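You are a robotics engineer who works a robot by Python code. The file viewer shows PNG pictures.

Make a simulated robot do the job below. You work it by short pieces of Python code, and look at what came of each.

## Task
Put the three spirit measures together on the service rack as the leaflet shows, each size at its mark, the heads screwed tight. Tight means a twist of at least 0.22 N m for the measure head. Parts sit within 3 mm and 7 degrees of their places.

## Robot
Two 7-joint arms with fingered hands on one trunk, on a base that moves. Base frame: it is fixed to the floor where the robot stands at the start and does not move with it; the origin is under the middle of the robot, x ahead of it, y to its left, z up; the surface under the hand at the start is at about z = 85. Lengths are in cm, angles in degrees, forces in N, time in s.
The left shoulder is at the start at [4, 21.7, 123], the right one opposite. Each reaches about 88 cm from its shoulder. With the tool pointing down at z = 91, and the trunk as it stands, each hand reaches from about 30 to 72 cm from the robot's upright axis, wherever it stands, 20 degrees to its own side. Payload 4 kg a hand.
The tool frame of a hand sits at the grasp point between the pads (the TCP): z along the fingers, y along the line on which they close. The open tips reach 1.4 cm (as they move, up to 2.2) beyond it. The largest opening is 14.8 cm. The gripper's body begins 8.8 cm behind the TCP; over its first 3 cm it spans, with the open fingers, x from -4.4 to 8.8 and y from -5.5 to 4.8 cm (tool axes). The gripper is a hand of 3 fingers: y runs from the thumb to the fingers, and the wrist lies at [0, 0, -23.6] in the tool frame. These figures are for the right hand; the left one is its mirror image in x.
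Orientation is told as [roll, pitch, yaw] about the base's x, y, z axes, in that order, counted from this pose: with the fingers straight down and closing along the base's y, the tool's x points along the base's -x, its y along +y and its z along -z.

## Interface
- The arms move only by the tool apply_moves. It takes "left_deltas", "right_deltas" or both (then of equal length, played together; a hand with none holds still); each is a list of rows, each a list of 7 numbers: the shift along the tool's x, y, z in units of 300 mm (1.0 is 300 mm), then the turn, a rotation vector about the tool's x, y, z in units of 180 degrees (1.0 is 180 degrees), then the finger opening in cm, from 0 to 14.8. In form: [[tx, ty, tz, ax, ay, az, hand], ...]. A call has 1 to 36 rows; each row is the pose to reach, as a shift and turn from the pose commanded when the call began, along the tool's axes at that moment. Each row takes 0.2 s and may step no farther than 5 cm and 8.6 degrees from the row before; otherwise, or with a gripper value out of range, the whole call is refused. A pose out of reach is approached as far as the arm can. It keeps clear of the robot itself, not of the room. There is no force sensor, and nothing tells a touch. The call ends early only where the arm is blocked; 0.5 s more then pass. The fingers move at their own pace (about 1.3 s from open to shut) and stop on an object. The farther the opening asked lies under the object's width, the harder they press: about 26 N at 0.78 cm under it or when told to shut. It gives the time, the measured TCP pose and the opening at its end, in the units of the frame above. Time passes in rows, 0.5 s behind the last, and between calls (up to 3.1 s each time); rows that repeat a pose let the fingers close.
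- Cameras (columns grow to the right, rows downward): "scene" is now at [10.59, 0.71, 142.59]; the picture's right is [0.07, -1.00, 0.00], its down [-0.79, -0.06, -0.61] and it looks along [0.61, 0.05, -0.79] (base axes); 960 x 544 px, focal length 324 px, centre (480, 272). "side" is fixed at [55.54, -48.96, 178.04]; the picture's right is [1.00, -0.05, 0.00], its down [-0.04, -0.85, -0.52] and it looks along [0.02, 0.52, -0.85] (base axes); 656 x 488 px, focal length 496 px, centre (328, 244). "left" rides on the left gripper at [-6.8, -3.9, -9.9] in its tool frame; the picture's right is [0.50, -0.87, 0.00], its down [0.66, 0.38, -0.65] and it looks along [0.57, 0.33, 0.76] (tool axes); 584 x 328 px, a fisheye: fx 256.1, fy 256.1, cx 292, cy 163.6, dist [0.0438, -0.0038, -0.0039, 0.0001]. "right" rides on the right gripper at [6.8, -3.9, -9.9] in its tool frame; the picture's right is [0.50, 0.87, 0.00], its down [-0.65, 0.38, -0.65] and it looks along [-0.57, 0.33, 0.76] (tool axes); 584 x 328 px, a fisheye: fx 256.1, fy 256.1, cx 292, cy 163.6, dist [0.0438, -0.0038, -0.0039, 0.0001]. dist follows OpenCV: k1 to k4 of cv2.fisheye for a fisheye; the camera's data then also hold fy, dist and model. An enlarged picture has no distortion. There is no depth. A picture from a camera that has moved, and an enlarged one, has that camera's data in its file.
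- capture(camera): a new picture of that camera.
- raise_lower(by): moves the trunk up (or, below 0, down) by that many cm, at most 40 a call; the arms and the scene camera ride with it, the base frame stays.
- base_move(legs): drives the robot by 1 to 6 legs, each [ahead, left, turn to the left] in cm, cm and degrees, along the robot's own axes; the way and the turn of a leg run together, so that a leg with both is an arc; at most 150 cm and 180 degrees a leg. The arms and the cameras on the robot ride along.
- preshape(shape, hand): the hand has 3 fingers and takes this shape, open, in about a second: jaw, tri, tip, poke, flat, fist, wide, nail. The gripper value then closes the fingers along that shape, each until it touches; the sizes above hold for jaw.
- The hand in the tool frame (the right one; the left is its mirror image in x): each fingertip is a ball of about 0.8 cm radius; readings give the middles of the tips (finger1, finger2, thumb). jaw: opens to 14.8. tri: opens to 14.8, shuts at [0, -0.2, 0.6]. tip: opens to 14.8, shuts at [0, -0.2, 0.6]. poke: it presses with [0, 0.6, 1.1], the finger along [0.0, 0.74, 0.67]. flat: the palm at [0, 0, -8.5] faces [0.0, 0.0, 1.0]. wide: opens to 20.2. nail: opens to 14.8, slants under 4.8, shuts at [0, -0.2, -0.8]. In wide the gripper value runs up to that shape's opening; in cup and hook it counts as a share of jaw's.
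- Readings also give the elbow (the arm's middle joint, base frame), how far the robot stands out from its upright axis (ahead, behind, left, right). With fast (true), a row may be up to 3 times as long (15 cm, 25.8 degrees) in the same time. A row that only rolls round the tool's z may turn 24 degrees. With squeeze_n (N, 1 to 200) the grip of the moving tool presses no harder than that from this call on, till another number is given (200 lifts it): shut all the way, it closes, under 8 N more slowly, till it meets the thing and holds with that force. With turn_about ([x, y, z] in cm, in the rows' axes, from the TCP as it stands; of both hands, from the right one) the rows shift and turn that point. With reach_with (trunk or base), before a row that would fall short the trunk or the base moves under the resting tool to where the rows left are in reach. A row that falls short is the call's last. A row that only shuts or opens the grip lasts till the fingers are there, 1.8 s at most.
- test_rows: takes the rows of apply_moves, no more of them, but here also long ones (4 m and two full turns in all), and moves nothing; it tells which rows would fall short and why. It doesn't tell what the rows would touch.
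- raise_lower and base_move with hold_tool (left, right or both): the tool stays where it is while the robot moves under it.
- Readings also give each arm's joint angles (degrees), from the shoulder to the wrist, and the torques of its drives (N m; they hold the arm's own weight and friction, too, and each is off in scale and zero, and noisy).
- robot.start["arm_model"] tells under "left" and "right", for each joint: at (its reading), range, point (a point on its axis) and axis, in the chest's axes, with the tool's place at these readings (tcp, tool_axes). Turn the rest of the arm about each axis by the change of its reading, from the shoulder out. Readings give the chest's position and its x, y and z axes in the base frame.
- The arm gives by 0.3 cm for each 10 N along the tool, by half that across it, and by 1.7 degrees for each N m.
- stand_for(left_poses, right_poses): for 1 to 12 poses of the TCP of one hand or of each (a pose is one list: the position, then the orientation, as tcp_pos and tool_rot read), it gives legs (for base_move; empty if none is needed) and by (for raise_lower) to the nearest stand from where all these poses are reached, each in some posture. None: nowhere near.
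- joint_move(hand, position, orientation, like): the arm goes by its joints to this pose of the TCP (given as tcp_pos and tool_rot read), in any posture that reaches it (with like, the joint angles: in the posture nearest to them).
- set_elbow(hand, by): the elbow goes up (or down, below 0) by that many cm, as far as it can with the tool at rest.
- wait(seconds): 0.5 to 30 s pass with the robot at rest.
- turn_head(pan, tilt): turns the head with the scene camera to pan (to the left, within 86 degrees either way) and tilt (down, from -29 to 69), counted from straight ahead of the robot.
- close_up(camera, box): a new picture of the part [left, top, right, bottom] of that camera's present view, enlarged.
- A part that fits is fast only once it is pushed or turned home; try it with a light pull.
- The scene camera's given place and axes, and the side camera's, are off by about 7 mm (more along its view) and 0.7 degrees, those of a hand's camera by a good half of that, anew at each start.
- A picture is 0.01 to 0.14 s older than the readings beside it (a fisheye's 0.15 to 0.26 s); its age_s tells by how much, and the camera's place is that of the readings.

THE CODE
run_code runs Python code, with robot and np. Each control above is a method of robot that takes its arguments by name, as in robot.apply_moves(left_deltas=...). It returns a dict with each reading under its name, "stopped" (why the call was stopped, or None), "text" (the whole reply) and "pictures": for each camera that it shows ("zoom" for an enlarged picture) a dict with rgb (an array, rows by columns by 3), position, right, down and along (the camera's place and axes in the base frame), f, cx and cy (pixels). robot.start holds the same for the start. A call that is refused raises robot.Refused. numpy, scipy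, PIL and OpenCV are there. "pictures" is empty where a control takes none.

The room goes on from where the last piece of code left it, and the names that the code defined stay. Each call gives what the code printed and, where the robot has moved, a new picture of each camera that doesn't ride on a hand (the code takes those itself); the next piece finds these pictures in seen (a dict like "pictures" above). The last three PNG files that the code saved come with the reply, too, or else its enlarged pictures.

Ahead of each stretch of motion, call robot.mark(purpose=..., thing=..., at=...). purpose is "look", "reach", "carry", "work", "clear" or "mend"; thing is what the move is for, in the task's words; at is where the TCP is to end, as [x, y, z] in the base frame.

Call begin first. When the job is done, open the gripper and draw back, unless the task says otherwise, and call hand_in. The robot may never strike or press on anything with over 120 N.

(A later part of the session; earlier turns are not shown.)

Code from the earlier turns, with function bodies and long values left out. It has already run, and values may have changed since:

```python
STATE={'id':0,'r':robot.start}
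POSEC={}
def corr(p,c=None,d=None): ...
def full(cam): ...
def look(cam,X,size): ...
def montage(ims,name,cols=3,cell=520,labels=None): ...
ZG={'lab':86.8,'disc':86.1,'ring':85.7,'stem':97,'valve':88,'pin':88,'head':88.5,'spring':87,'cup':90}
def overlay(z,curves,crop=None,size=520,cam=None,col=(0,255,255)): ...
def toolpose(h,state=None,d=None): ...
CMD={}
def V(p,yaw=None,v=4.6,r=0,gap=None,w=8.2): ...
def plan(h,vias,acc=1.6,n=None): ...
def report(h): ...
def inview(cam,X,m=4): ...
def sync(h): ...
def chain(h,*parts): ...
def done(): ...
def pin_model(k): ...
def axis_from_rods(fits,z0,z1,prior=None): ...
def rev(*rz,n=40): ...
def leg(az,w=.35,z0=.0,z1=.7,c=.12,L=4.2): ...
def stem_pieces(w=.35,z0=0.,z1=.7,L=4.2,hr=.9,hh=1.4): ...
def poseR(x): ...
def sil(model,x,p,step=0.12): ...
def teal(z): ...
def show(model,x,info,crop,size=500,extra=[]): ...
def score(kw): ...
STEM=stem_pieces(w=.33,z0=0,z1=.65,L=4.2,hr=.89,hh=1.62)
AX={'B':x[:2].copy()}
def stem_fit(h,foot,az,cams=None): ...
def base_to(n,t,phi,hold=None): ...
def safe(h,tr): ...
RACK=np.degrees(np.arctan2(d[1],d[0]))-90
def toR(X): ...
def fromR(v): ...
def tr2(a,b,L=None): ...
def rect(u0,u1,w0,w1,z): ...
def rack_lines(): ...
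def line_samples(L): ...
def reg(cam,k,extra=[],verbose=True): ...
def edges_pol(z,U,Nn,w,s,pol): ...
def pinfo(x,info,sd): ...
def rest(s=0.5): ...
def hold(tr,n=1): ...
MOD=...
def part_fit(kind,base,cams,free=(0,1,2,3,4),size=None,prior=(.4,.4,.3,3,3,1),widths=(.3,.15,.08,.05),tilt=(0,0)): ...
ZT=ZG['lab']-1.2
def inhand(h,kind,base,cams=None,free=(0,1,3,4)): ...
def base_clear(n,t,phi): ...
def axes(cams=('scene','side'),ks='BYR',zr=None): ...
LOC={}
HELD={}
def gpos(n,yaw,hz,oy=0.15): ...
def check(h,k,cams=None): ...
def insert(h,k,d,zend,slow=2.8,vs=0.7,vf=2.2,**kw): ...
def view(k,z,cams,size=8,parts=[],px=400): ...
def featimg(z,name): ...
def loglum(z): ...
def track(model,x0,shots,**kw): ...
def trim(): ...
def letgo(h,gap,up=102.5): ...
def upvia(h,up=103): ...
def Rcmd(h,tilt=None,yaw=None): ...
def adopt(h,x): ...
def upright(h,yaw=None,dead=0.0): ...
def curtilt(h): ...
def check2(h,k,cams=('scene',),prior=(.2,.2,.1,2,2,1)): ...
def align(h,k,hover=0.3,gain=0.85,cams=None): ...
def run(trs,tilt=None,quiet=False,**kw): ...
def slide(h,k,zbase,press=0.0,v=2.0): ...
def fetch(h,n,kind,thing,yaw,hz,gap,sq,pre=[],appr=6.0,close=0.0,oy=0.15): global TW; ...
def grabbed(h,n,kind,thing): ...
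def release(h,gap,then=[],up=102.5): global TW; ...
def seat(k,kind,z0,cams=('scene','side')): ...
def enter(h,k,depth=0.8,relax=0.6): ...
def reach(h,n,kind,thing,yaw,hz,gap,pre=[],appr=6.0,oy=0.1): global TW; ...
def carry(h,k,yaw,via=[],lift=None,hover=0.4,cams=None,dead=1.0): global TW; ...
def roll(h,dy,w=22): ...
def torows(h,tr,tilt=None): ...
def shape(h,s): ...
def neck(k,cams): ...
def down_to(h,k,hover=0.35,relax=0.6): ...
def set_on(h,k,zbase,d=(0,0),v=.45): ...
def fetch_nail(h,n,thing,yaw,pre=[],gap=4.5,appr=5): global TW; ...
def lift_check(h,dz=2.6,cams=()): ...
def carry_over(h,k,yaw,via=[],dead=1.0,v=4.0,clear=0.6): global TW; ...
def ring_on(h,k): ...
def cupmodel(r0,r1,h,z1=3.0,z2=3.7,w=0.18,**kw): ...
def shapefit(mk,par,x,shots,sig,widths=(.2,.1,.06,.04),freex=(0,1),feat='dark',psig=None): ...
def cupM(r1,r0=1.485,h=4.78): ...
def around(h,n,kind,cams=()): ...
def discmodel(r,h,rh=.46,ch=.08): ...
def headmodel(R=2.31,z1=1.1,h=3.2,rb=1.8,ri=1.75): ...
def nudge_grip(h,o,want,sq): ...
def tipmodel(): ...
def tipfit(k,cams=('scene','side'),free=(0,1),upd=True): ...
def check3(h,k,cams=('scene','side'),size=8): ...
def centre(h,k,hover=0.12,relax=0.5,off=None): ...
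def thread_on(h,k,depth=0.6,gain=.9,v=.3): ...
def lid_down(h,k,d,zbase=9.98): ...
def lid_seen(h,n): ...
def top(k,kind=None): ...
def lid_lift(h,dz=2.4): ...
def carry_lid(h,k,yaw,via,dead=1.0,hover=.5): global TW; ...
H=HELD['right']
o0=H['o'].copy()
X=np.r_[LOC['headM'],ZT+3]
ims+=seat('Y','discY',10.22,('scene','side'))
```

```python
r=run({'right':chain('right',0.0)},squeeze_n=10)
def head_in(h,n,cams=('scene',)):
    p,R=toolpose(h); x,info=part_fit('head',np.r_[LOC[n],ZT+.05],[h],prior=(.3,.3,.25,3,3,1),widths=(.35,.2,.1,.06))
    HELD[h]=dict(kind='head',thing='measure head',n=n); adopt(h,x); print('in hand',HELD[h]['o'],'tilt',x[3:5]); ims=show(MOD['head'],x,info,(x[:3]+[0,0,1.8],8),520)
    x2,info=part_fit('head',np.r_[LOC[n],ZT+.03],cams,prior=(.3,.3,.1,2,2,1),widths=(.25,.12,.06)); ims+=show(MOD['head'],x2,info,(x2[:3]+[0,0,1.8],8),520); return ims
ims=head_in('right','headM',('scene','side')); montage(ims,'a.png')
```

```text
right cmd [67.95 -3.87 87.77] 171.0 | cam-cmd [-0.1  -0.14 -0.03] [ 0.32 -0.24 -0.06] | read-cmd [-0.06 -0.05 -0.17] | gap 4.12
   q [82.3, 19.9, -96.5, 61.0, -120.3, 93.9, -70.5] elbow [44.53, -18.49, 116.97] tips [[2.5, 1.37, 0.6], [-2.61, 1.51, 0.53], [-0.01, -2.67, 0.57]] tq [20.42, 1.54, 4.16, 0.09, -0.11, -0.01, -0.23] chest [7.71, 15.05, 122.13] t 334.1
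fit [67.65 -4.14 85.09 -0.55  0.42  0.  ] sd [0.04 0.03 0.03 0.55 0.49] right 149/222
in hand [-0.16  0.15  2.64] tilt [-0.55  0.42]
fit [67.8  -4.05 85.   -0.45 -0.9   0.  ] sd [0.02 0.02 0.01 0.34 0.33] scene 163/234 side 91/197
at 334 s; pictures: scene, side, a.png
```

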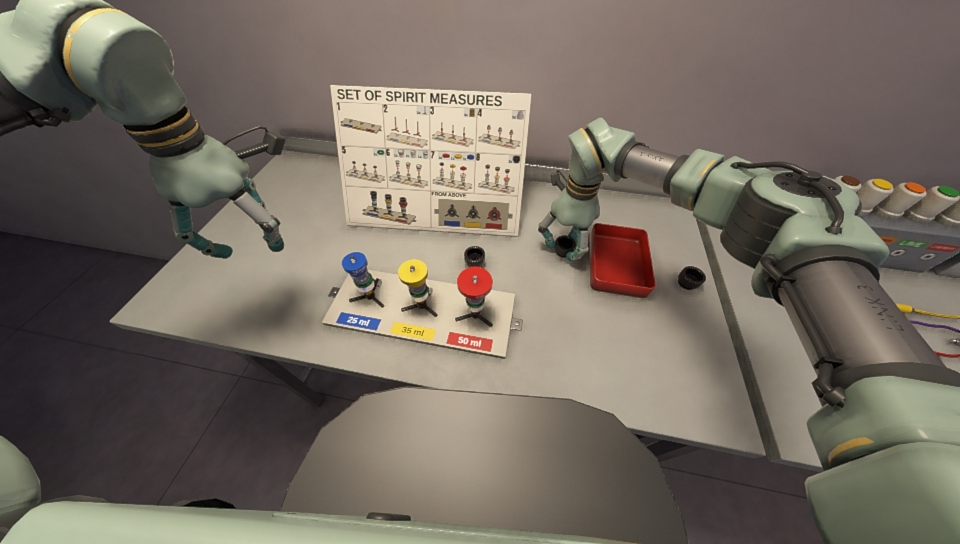

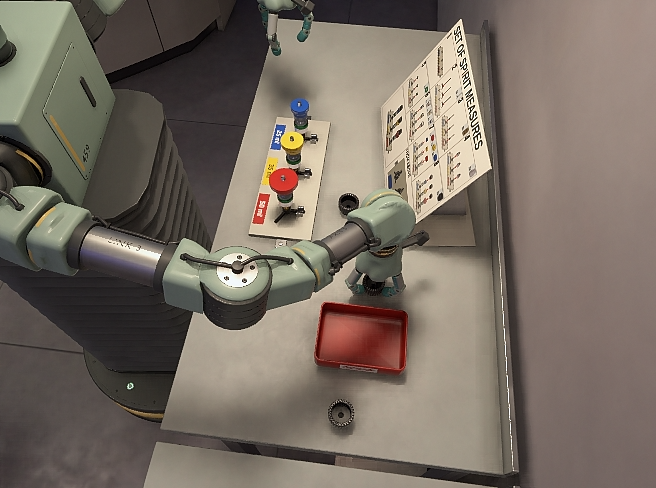

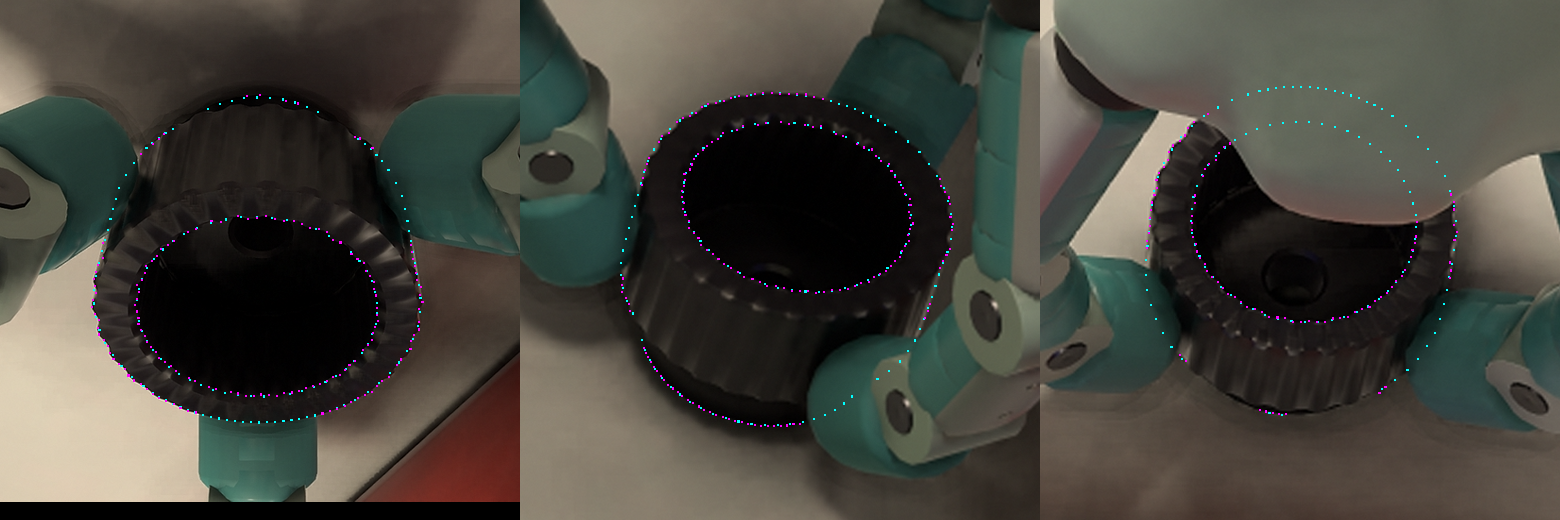

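```python
p0=CMD['right']['p']
ims=carry_lid('right','Y',288,[V(np.r_[p0[:2],97],185,r=4,v=3),V([61,10,104],240,r=8,v=3.8)],dead=1.5,hover=.55)
montage(ims,'a.png')
```

```text
right cmd [ 51.89  26.57 101.73] 288.0 | cam-cmd [ 0.12  0.21 -0.03] [-0.32 -0.03 -0.35] | read-cmd [ 0.22  0.21 -0.16] | gap 4.16
   q [99.5, -8.5, -97.0, 79.3, -110.3, 100.7, -145.2] elbow [45.85, -0.62, 127.76] tips [[2.39, 1.4, 0.48], [-2.65, 1.45, 0.45], [-0.01, -2.67, 0.57]] tq [16.36, 2.22, 4.89, -0.54, -0.1, -0.1, -0.28] chest [7.72, 15.02, 122.36] t 339.2
fit [52.17 26.73 99.14  0.22 -0.14  0.  ] sd [0.02 0.03 0.03 0.48 0.47] right 167/223
fit [52.13 26.68 99.14  0.22 -0.14  0.  ] sd [0.01 0.01] scene 107/232
fit [52.2  26.63 99.14  0.22 -0.14  0.  ] sd [0.01 0.01] side 147/236
off [-0.09 -0.22 -0.6 ] spread [0.08 0.1 ] 3 tilt [ 0.22 -0.14] in hand [-0.08  0.14  2.54]
shift in hand [ 0.08 -0.   -0.1 ]
at 339 s; pictures: scene, side, a.png
```

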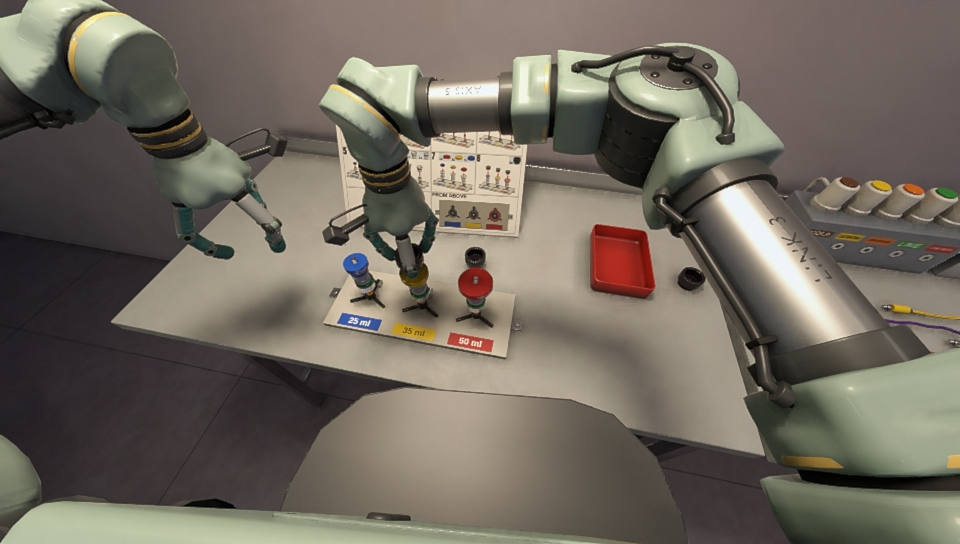

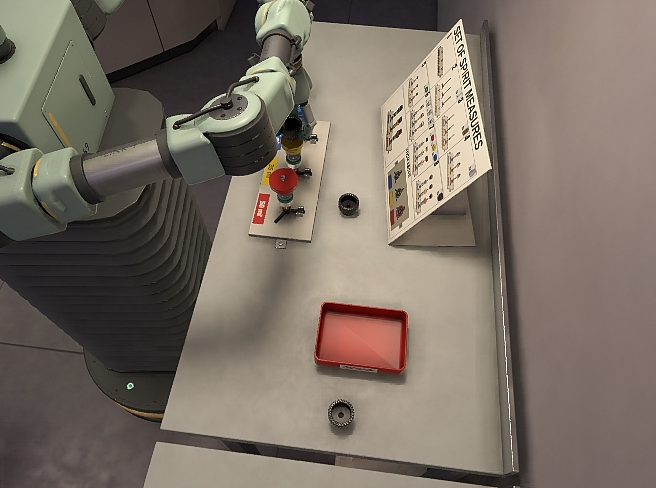

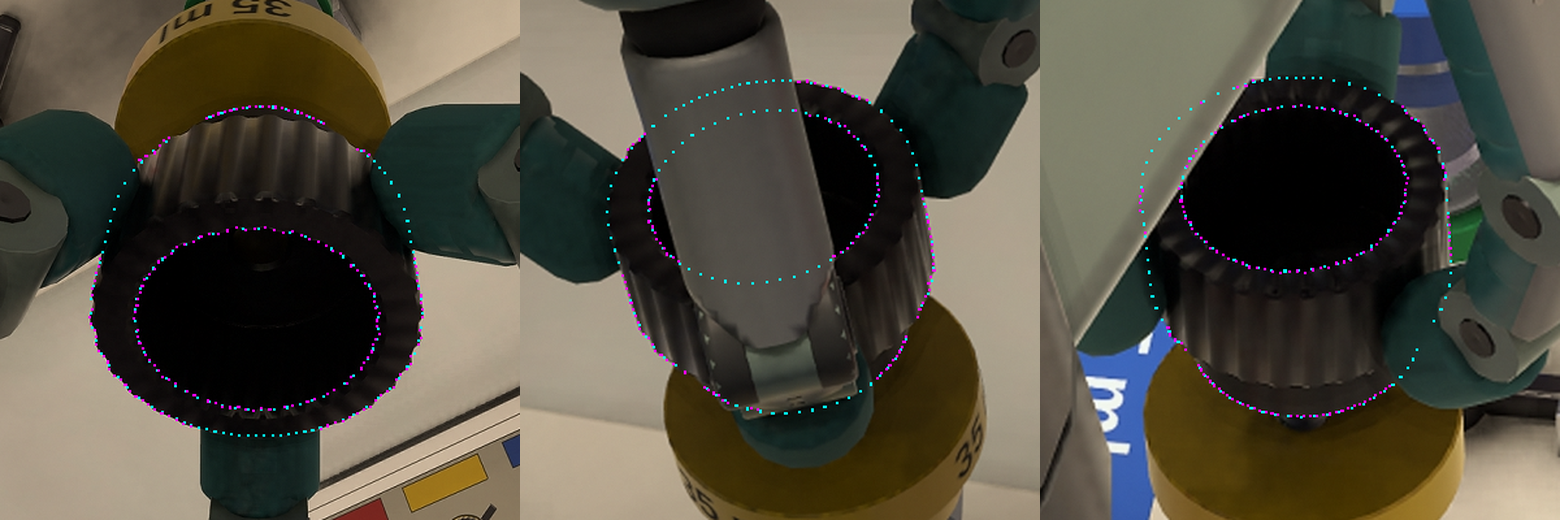

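```python
def check3(h,k,cams=('scene','side'),size=8):
    reg(h,k,verbose=False); reg('scene',k,verbose=False); H=HELD[h]; p,R=toolpose(h); m=MOD[H['kind']]
    x1,i1=part_fit(H['kind'],p+R@H['o'],[h],prior=(.25,.25,.15,2,2,1),widths=(.25,.12,.06,.04),tilt=curtilt(h)); xs=[(x1,corr(full(h))['position'])]; ims=show(m,x1,i1,(x1[:3]+[0,0,m['h']/2],size),400)
    for c in cams:
        if not inview(c,x1[:3]): continue
        try: x,info=part_fit(H['kind'],x1[:3],[c],free=(0,1),prior=(.2,.2,.1,2,2,1),widths=(.15,.08,.05),tilt=x1[3:5])
        except Exception as e: print(c,e); continue
        ims+=show(m,x,info,(x[:3]+[0,0,m['h']/2],size),400)
        if info[0]['n']>.4*info[0]['of']: xs.append((x,corr(full(c))['position']))
    A=np.diag([0,0,.25]); b=A@x1[:3]
    for x,c in xs:
        d=x[:3]+[0,0,m['h']*.7]-c; d/=np.linalg.norm(d); P=np.eye(3)-np.outer(d,d); A=A+P; b=b+P@x[:3]
    X=np.linalg.solve(A,b); x=np.r_[X,x1[3:]]; H['x']=x; H['x1']=x1
    miss=[np.linalg.norm(np.cross(X-q[:3],(q[:3]-c)/np.linalg.norm(q[:3]-c))) for q,c in xs]
    print('off',top(k)-X,'miss',np.round(miss,2),'tilt',x[3:5],'in hand',R.T@(x1[:3]-p)); H['o']=R.T@(x1[:3]-p); H['a']=R.T@poseR(x1)[:,2]
    return ims
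check3('right','Y')
def centre(h,k,hover=0.12,relax=0.3,dyaw=0):
    H=HELD[h]; err=toolpose(h)[0]-CMD[h]['p']; p0=sync(h); off=top(k)-H['x'][:3]; y=CMD[h]['yaw']+dyaw
    tg=p0+off+[0,0,hover]+relax*np.clip(err,-.25,.25)+(Rcmd(h)-Rcmd(h,None,y))@H['o']; print('err',err,'move',tg-p0)
    robot.mark(purpose='carry',thing=H['thing'],at=tg.tolist())
    run({h:hold(plan(h,[V(tg,y,v=.3)],n=2),2)}); return check3(h,k)
ims=centre('right','Y',hover=.15,relax=.4,dyaw=15); montage(ims,'a.png')
```

```text
fit [52.16 26.72 99.12  0.17 -0.07  0.  ] sd [0.02 0.03 0.03 0.47 0.46] right 168/223
fit [52.14 26.69 99.12  0.17 -0.07  0.  ] sd [0.01 0.01] scene 107/232
fit [52.2  26.65 99.12  0.17 -0.07  0.  ] sd [0.01 0.01] side 150/236
off [-0.11 -0.24 -0.54] miss [0.01 0.01 0.01] tilt [ 0.17 -0.07] in hand [-0.08  0.14  2.54]
err [ 0.13  0.2  -0.07] move [-0.06 -0.2  -0.41]
right cmd [ 51.96  26.56 101.24] 303.0 | cam-cmd [-0.05 -0.03 -0.02] [-0.51 -0.15  0.01] | read-cmd [-0.01 -0.07 -0.11] | gap 4.16
   q [100.1, -8.4, -98.6, 80.0, -108.6, 98.9, -159.6] elbow [45.51, -0.66, 128.35] tips [[2.39, 1.4, 0.48], [-2.65, 1.45, 0.45], [-0.01, -2.67, 0.57]] tq [17.23, 1.9, 4.69, -1.99, -0.01, -0.12, -0.4] chest [7.72, 15.02, 122.36] t 340.5
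fit [52.08 26.47 98.59  0.15  0.15  0.  ] sd [0.02 0.03 0.03 0.51 0.43] right 164/224
fit [52.1  26.46 98.59  0.15  0.15  0.  ] sd [0.01 0.01] scene 107/232
fit [52.1  26.46 98.59  0.15  0.15  0.  ] sd [0.01 0.01] side 166/236
off [-0.01 -0.   -0.05] miss [0.01 0.01 0.  ] tilt [0.15 0.15] in hand [-0.08  0.15  2.54]
at 341 s; pictures: scene, side, a.png
```

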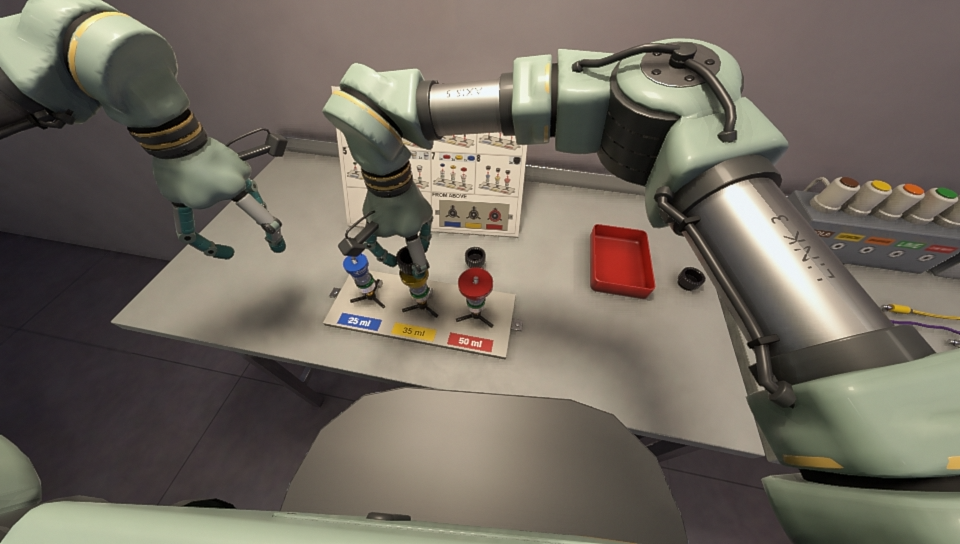

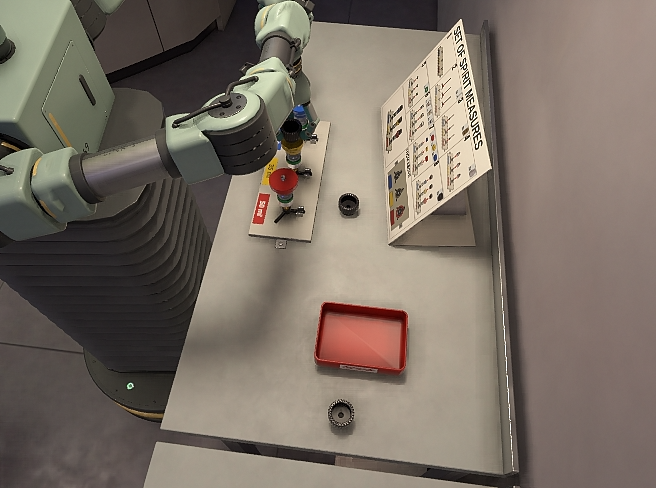

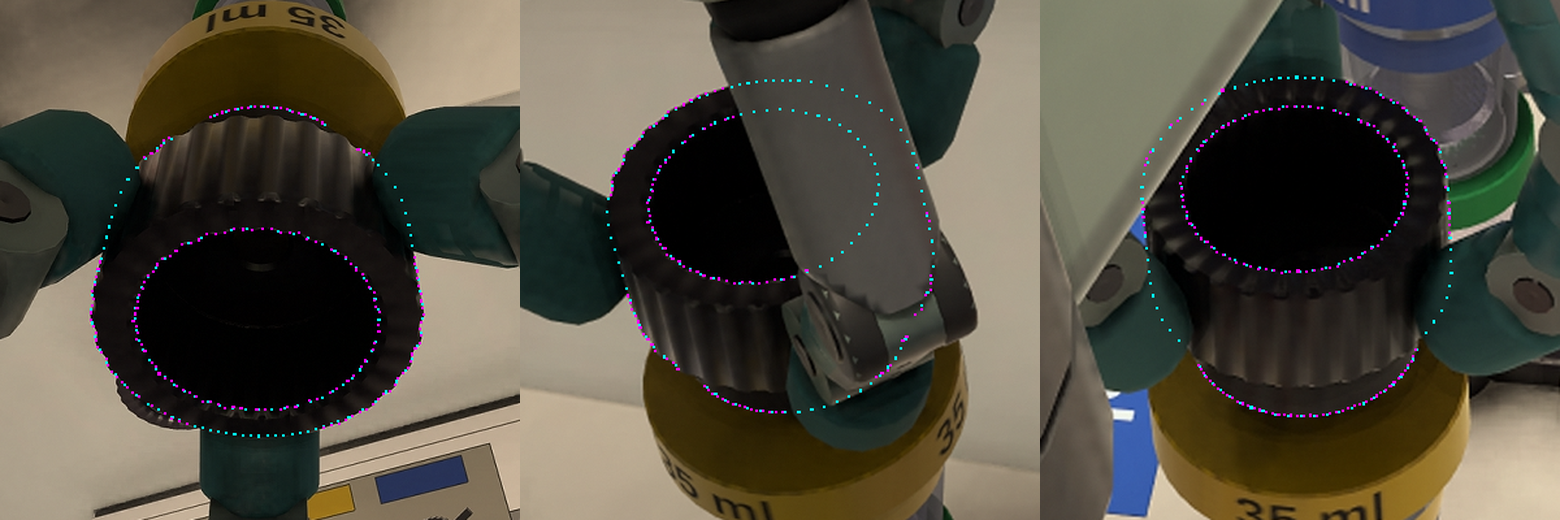

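```python
ims=thread_on('right','Y',depth=0.55,gain=.5,v=.25); report('right'); montage(ims,'a.png')
```

```text
fit [52.06 26.47 98.02 -0.1   0.09  0.  ] sd [0.03 0.03 0.03 0.53 0.43] right 158/224
fit [52.07 26.43 98.02 -0.1   0.09  0.  ] sd [0.01 0.01] scene 102/229
fit [52.07 26.42 98.02 -0.1   0.09  0.  ] sd [0.01 0.01] side 166/236
off [0.   0.02 0.54] miss [0.02 0.01 0.01] tilt [-0.1   0.09] in hand [-0.1   0.14  2.54]
slip [-0.02 -0.01 -0.  ] base over rack 11.87019385190061 hand short by 0.01889797963787032
right cmd [ 51.91  26.47 100.54] 303.0 | cam-cmd [-0.01  0.02  0.02] [-0.48 -0.23 -0.05] | read-cmd [0.12 0.06 0.06] | gap 4.21
   q [99.5, -8.4, -98.9, 80.1, -108.9, 98.3, -159.2] elbow [45.69, -0.56, 128.2] tips [[2.39, 1.4, 0.48], [-2.56, 1.41, 0.48], [-0.01, -2.67, 0.57]] tq [16.94, 1.72, 4.64, -1.7, -0.06, 0.03, -0.3] chest [7.72, 15.02, 122.36] t 341.6
at 342 s; pictures: scene, side, a.png
```

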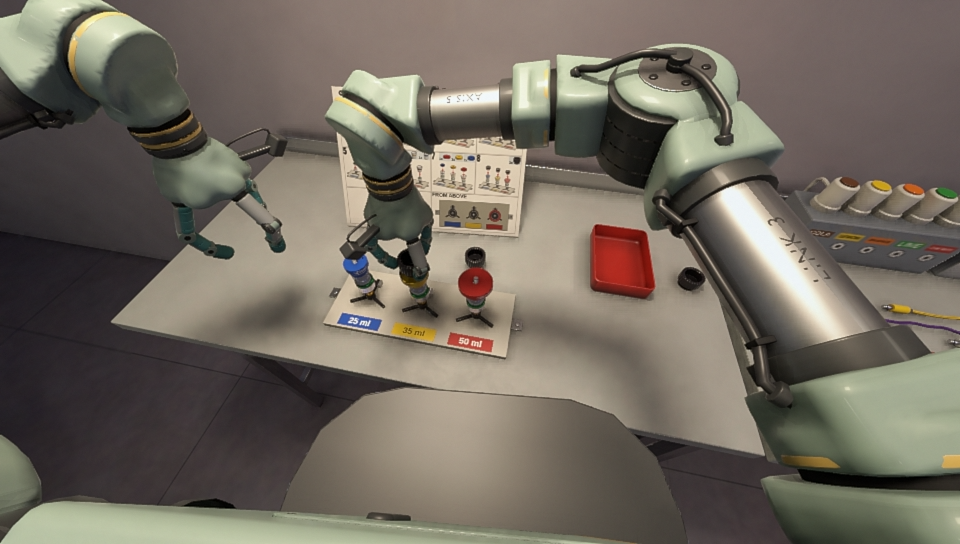

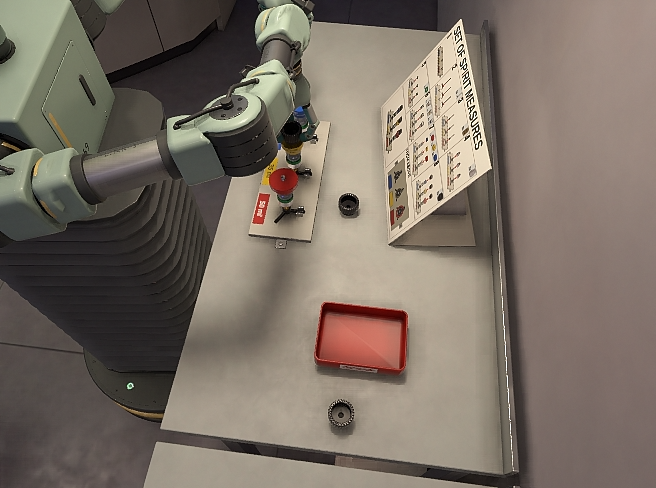

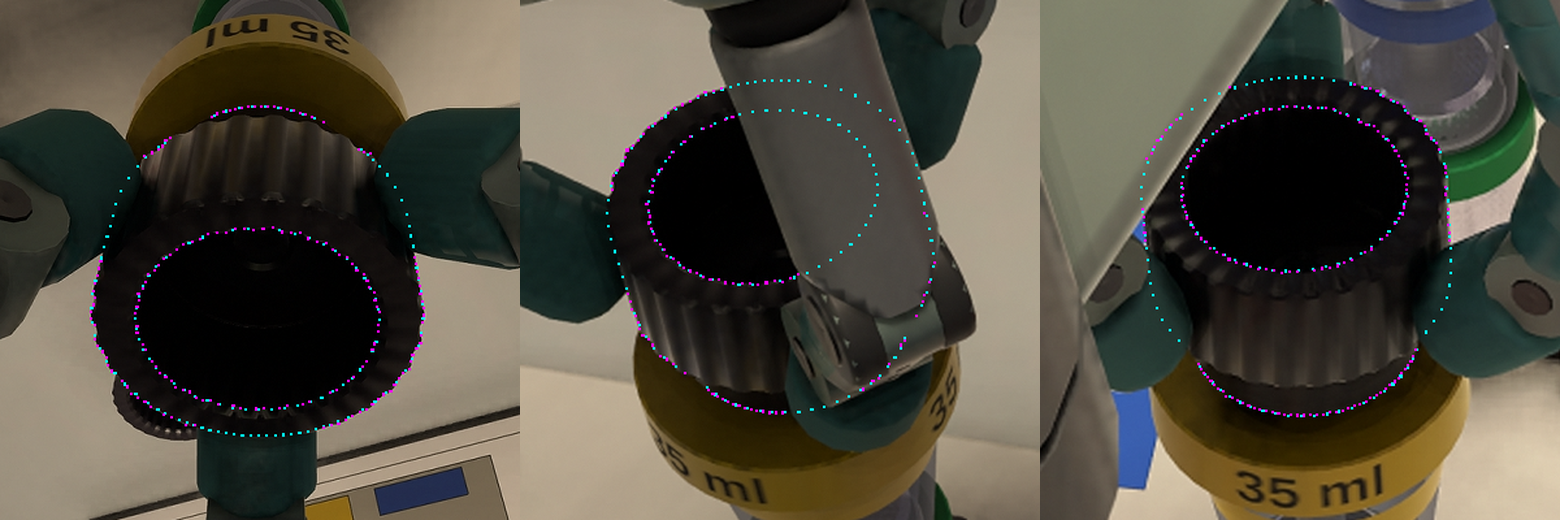

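```python
def sink(h,k,dz):
    H=HELD[h]; p0=sync(h); tg=p0-[0,0,dz]; o0=H['o'].copy(); robot.mark(purpose='carry',thing=H['thing'],at=tg.tolist())
    run({h:hold(plan(h,[V(tg,v=.2)]),2)}); ims=check3(h,k); print('slip',H['o']-o0,'base over rack',H['x'][2]-ZG['lab'],'hand short by',toolpose(h)[0][2]-tg[2]); return ims
ims=sink('right','Y',.36); montage(ims,'a.png')
```

```text
right cmd [ 51.9   26.49 100.2 ] 303.0 | cam-cmd [-0.12 -0.01  0.16] [-0.37 -0.14 -0.07] | read-cmd [0.09 0.08 0.23] | gap 4.21
   q [99.3, -8.4, -99.0, 80.1, -109.0, 98.2, -159.0] elbow [45.83, -0.59, 127.71] tips [[2.39, 1.35, 0.59], [-2.49, 1.41, 0.53], [-0.01, -2.67, 0.57]] tq [15.42, 2.2, 3.73, -1.6, -0.2, -0.12, -0.3] chest [7.59, 15.18, 122.53] t 342.7
fit [51.99 26.51 97.9  -0.31 -0.29  0.  ] sd [0.03 0.03 0.03 0.56 0.42] right 164/223
fit [52.01 26.51 97.9  -0.31 -0.29  0.  ] sd [0.01 0.01] scene 112/229
fit [52.   26.51 97.9  -0.31 -0.29  0.  ] sd [0.01 0.01] side 167/236
off [ 0.08 -0.05  0.64] miss [0.01 0.01 0.  ] tilt [-0.31 -0.29] in hand [-0.08  0.15  2.5 ]
slip [ 0.02  0.01 -0.04] base over rack 11.772460255379485 hand short by 0.2043342187047017
at 343 s; pictures: scene, side, a.png
```

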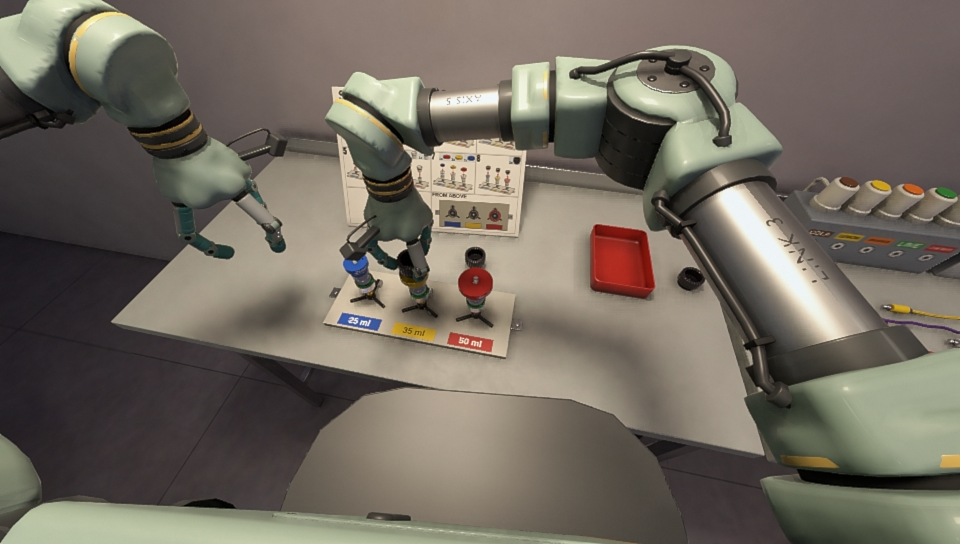

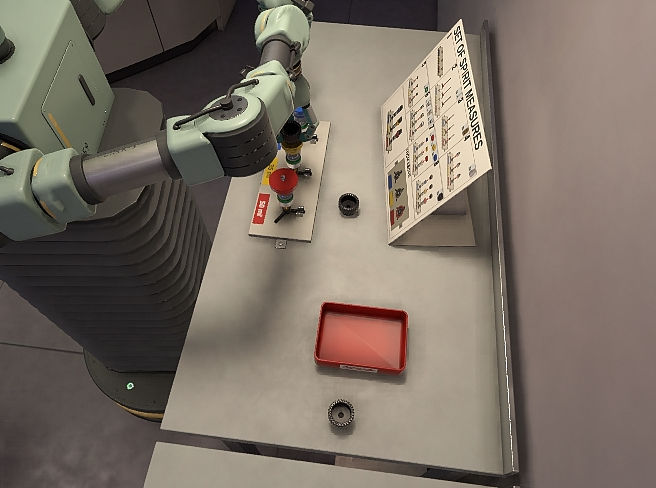

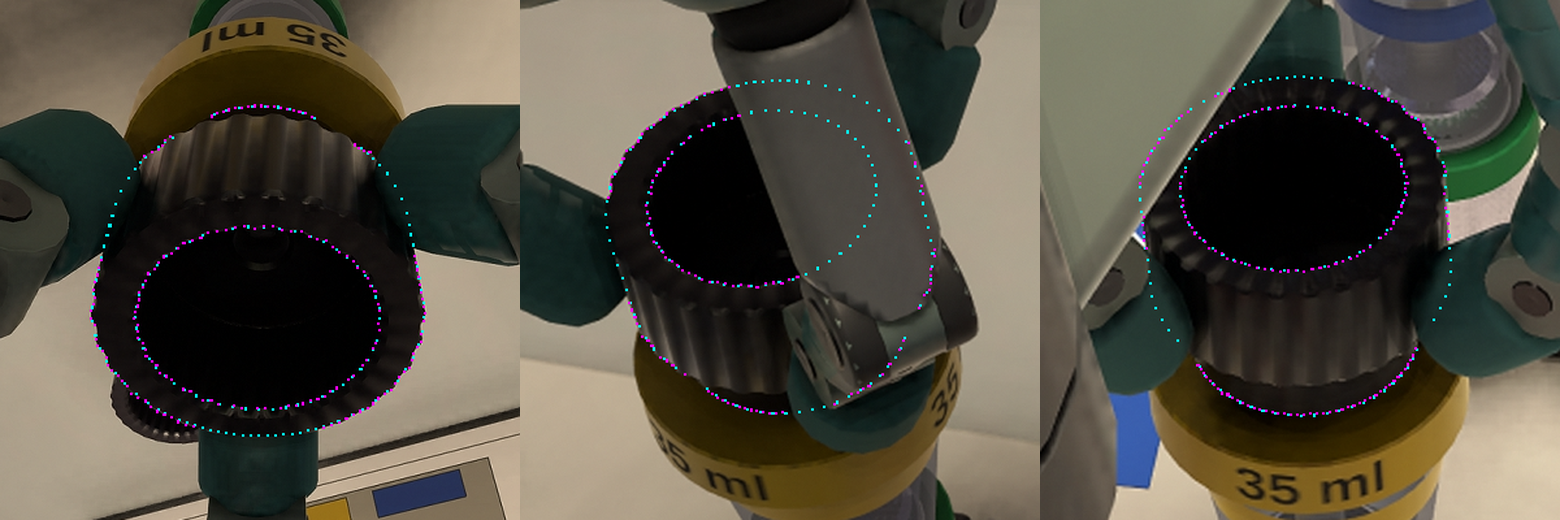

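```python
def turn_rows(h,dy,dz=0,d=(0,0),w=18,o=None):
    o=np.r_[(HELD[h]['o'] if o is None else o)[:2],0]; tr=roll(h,dy,w); y0=CMD[h]['yaw']
    for q in tr:
        f=(q[3]-y0)/dy; q[:3]+=(Rcmd(h)-Rcmd(h,None,q[3]))@o+np.r_[d,0]*min(1,3*f)+[0,0,-dz*f]
    return tr
def turn(h,k,dy,dz=0,d=(0,0),w=18,sq=None,chk=True):
    H=HELD[h]; tr=hold(turn_rows(h,dy,dz,d,w),1); o0=H['o'].copy(); z0=H['x'][2]; kw={} if sq is None else dict(squeeze_n=sq)
    robot.mark(purpose='work',thing='measure head',at=tr[-1,:3].tolist())
    r=run({h:tr},**kw)
    if not chk: return r
    ims=check3(h,k); print('slip',H['o']-o0,'base over rack',round(H['x'][2]-ZG['lab'],3),'advance',round(z0-H['x'][2],3),'hand over cmd',toolpose(h)[0]-CMD[h]['p']); return ims
KN=[look('right',HELD['right']['x'][:3]+[0,0,2],8)]
try: ims=turn('right','Y',-150,dz=.05,d=(.04,-.03))
except robot.Refused as e: print('refused',e); ims=[]
if ims: KN.append(look('right',HELD['right']['x'][:3]+[0,0,2],8)); montage(ims,'a.png')
```

```text
right cmd [ 52.24  26.57 100.15] 153.0 | cam-cmd [-0.07  0.07  0.26] [ 0.46 -0.02  0.03] | read-cmd [-0.08  0.07  0.31] | gap 4.21
   q [89.3, -8.2, -85.7, 79.3, -130.1, 115.8, -17.4] elbow [46.04, -0.96, 122.52] tips [[2.39, 1.35, 0.59], [-2.58, 1.47, 0.57], [-0.01, -2.7, 0.5]] tq [14.99, 0.52, 2.74, -0.61, -0.18, 0.13, -0.23] chest [7.59, 15.2, 122.49] t 345.4
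fit [51.8  26.44 98.04 -0.36  1.23  0.  ] sd [0.03 0.03 0.02 0.57 0.42] right 167/224
fit [51.86 26.45 98.04 -0.36  1.23  0.  ] sd [0.01 0.01] scene 92/232
fit [51.87 26.33 98.04 -0.36  1.23  0.  ] sd [0.01 0.02] side 74/235
off [0.28 0.02 0.5 ] miss [0.] tilt [-0.36  1.23] in hand [-0.11  0.16  2.46]
slip [-0.03  0.02 -0.03] base over rack 11.909 advance -0.137 hand over cmd [-0.25 -0.02  0.35]
at 345 s; pictures: scene, side, a.png
```

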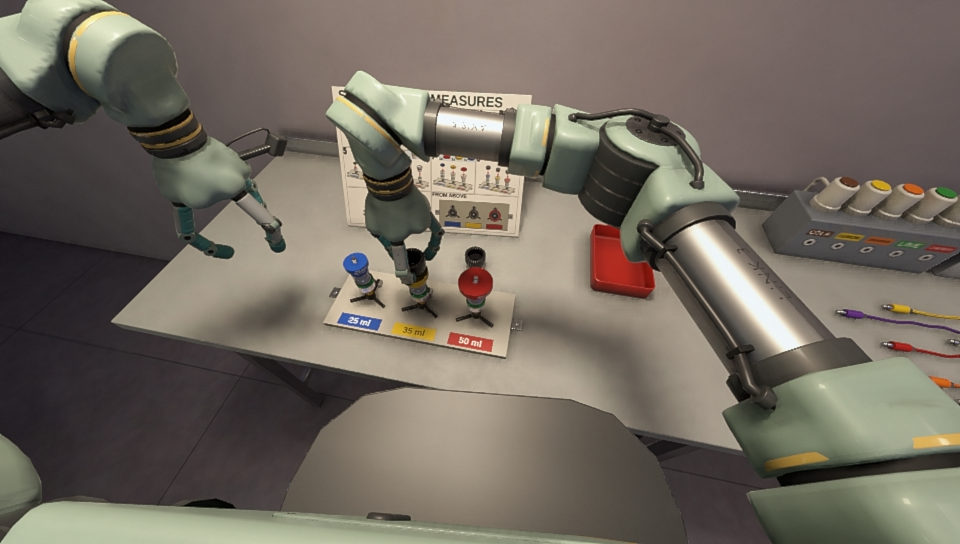

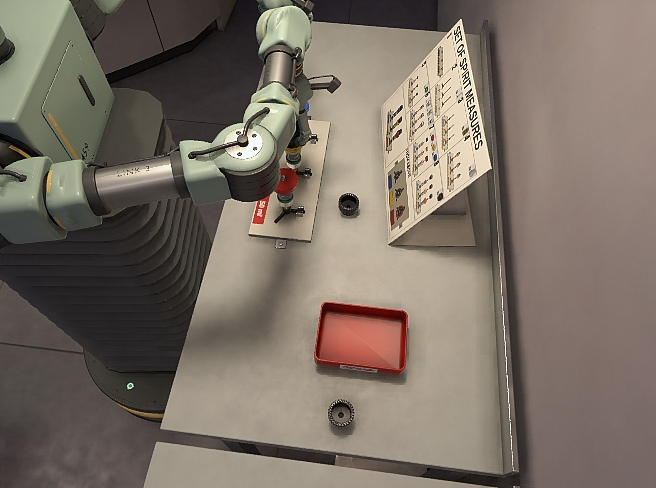

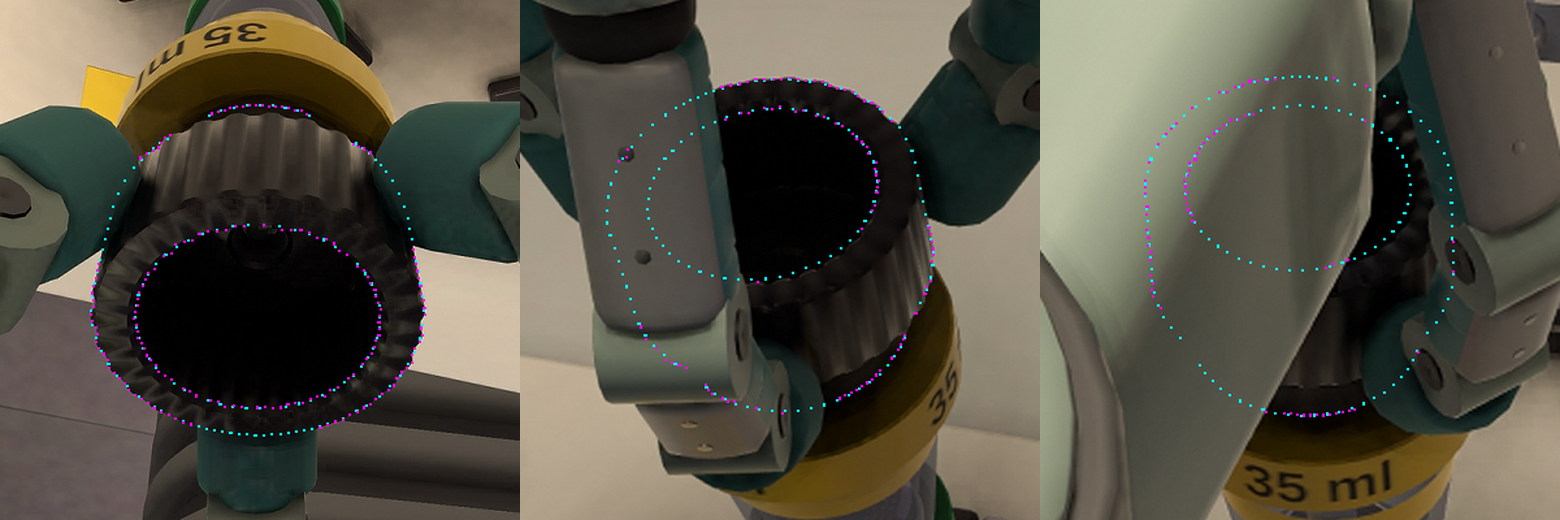

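```python
reg('right','Y'); reg('scene','Y'); reg('side','Y')
ims=seat('Y','discY',10.26,('scene','side','right'))+seat('Y','ring',5.23,('scene','side','right'))
f=np.r_[AX['Y'],ZG['lab']]; sh=[look(c,f+[0,0,1],11) for c in ('scene','side','right')]
x,info,sd=track(STEM,[*f,0,0,RACK],sh,widths=(.2,.1,.05),zr=(-1,2)); pinfo(x,info,sd); print('foot',x[:3]-f)
ims+=show(STEM,x,info,(f+[0,0,1],11),520)
montage(ims,'a.png')
```

```text
reg right [-0.23  0.14 -0.1 ] [0.06 0.16 0.05] ['21/56', '24/56', '11/56', '19/72', '10/72', '2/72']
reg scene [ 0.01 -0.01  0.02] [-0.01 -0.01 -0.01] ['30/56', '31/56', '13/56', '72/72', '72/72', '72/72']
reg side [-0.   -0.    0.01] [-0. -0. -0.] ['48/56', '50/56', '50/56', '2/72', '10/72', '57/72']
fit [51.74 26.51 96.32  2.67  0.7   0.  ] sd [0.01 0.01 0.02 0.71 0.72] scene 45/164 side 38/162 right 50/162
SEAT Y discY z 10.19 xy off [-0.33  0.04] tilt [2.67 0.7 ]
fit [52.1  26.51 91.35  0.68 -0.32  0.  ] sd [0.01 0.01 0.01 0.7  0.76] scene 100/158 side 106/154 right 23/161
SEAT Y ring z 5.22 xy off [0.03 0.04] tilt [ 0.68 -0.32]
fit [ 51.95  26.56  86.21   1.98   2.27 -10.67] sd [0.01 0.01 0.02 0.36 0.4  0.15] scene 119/185 side 49/177 right 40/205
foot [-0.12  0.09  0.08]
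at 345 s; pictures: a.png
```

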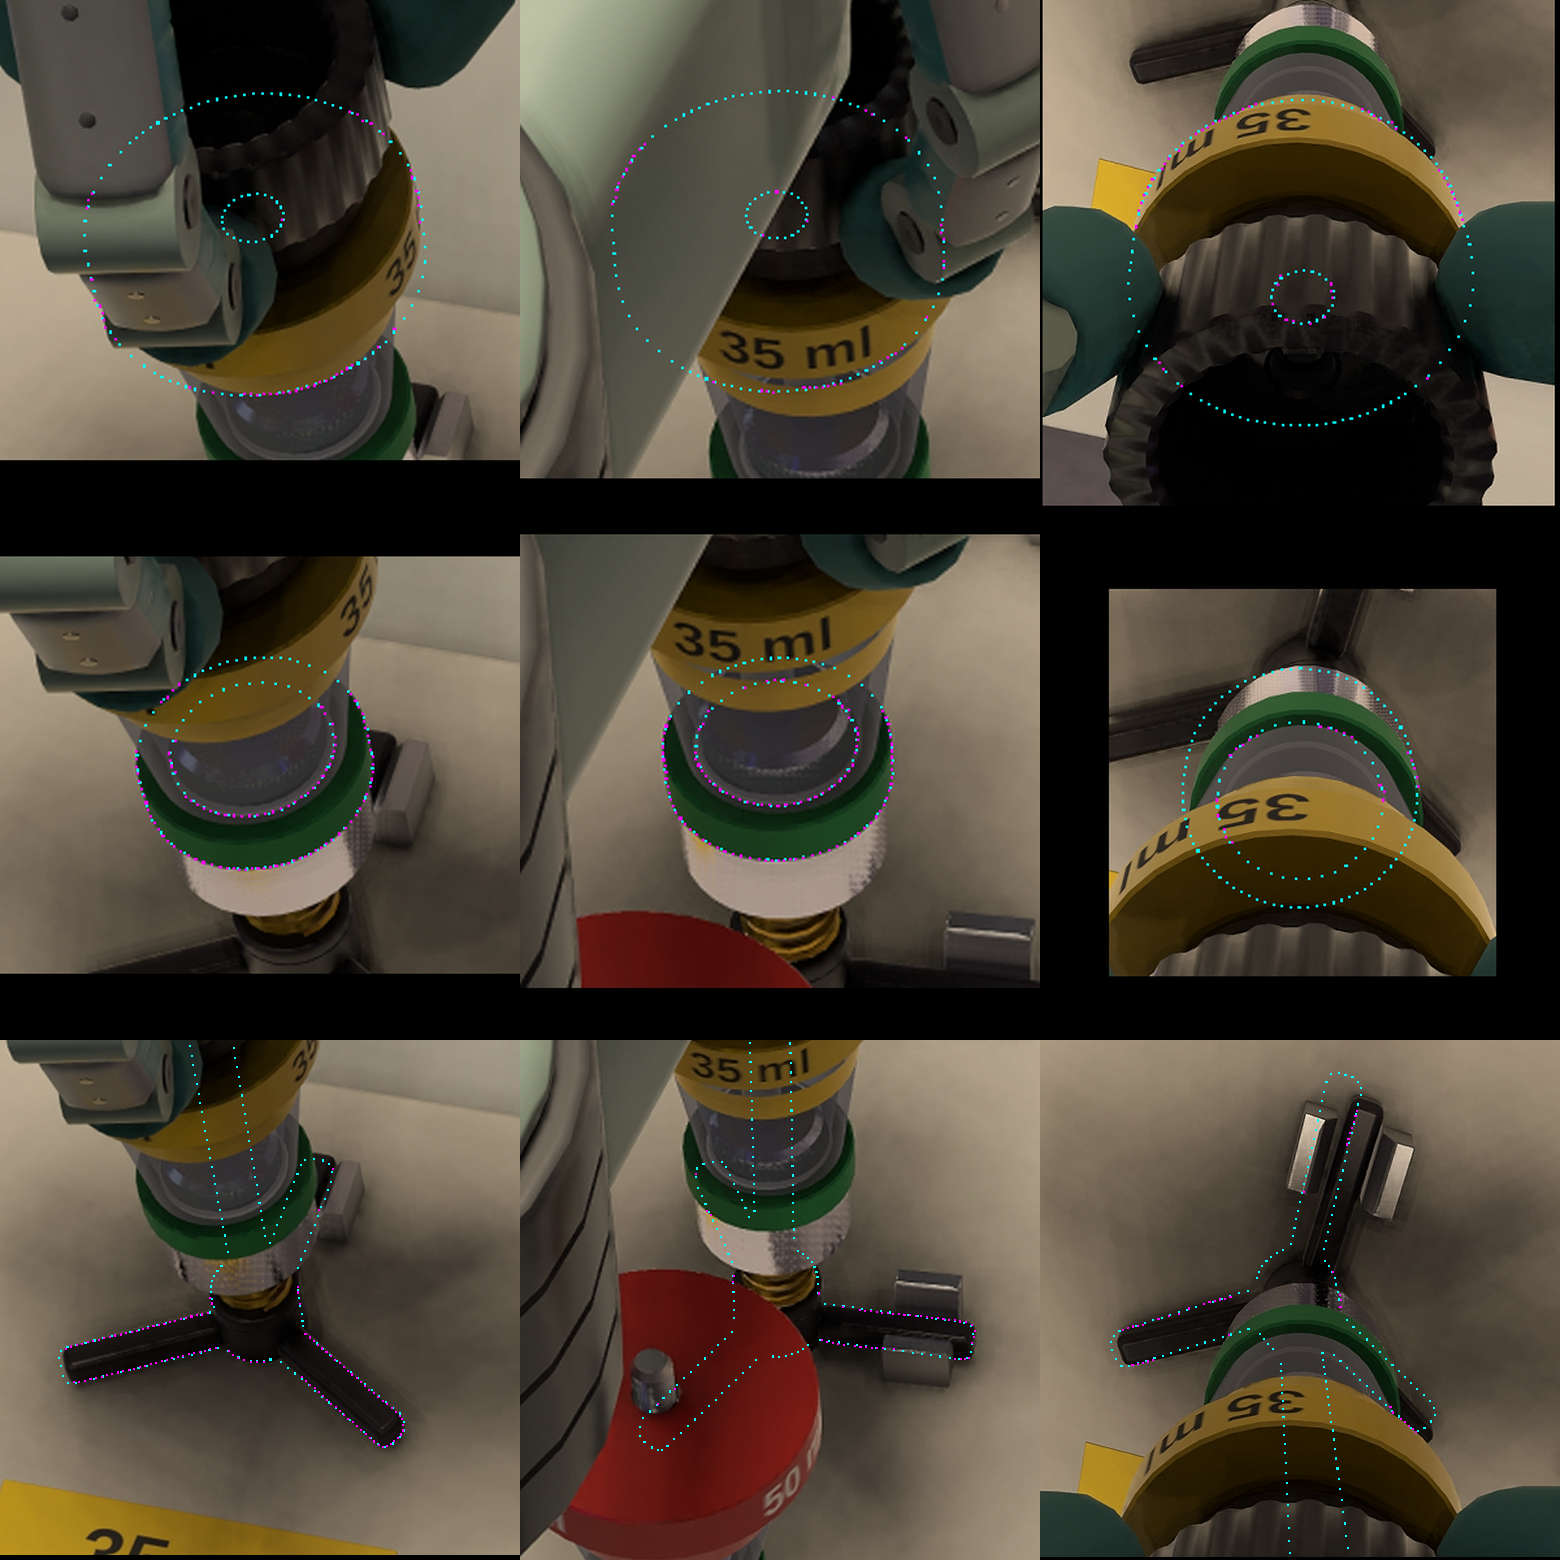

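```python
POSEC.pop(('right',STATE['id']),None); ims=[]
for cams,free in ((['scene'],(2,)),(['scene'],(0,1,2)),(['scene','side'],(0,1,2))):
    x,info=part_fit('head',np.r_[52.05,26.48,97.8],cams,free=free,prior=(.1,.1,.3,2,2,1),widths=(.2,.1,.06,.04)); print(cams,free,'base over rack',x[2]-ZG['lab']); ims+=show(MOD['head'],x,info,(x[:3]+[0,0,1.2],8),520)[-1:]
X=np.r_[52.05,26.48,97.8]
ims+=[overlay(look(c,X,7),[],crop=(X,5),size=520) for c in ('scene','side')]
ims+=[overlay(KN[0],[],crop=(X+[0,0,2],8))]
montage(ims,'a.png')
```

```text
fit [52.05 26.48 97.86  0.    0.    0.  ] sd [0.01] scene 116/229
['scene'] (2,) base over rack 11.727298967978996
fit [52.04 26.49 97.86  0.    0.    0.  ] sd [0.08 0.03 0.1 ] scene 117/229
['scene'] (0, 1, 2) base over rack 11.732382217222465
fit [52.04 26.49 97.86  0.    0.    0.  ] sd [0.01 0.01 0.01] scene 112/229 side 95/236
['scene', 'side'] (0, 1, 2) base over rack 11.732154097430112
at 345 s; pictures: a.png
```

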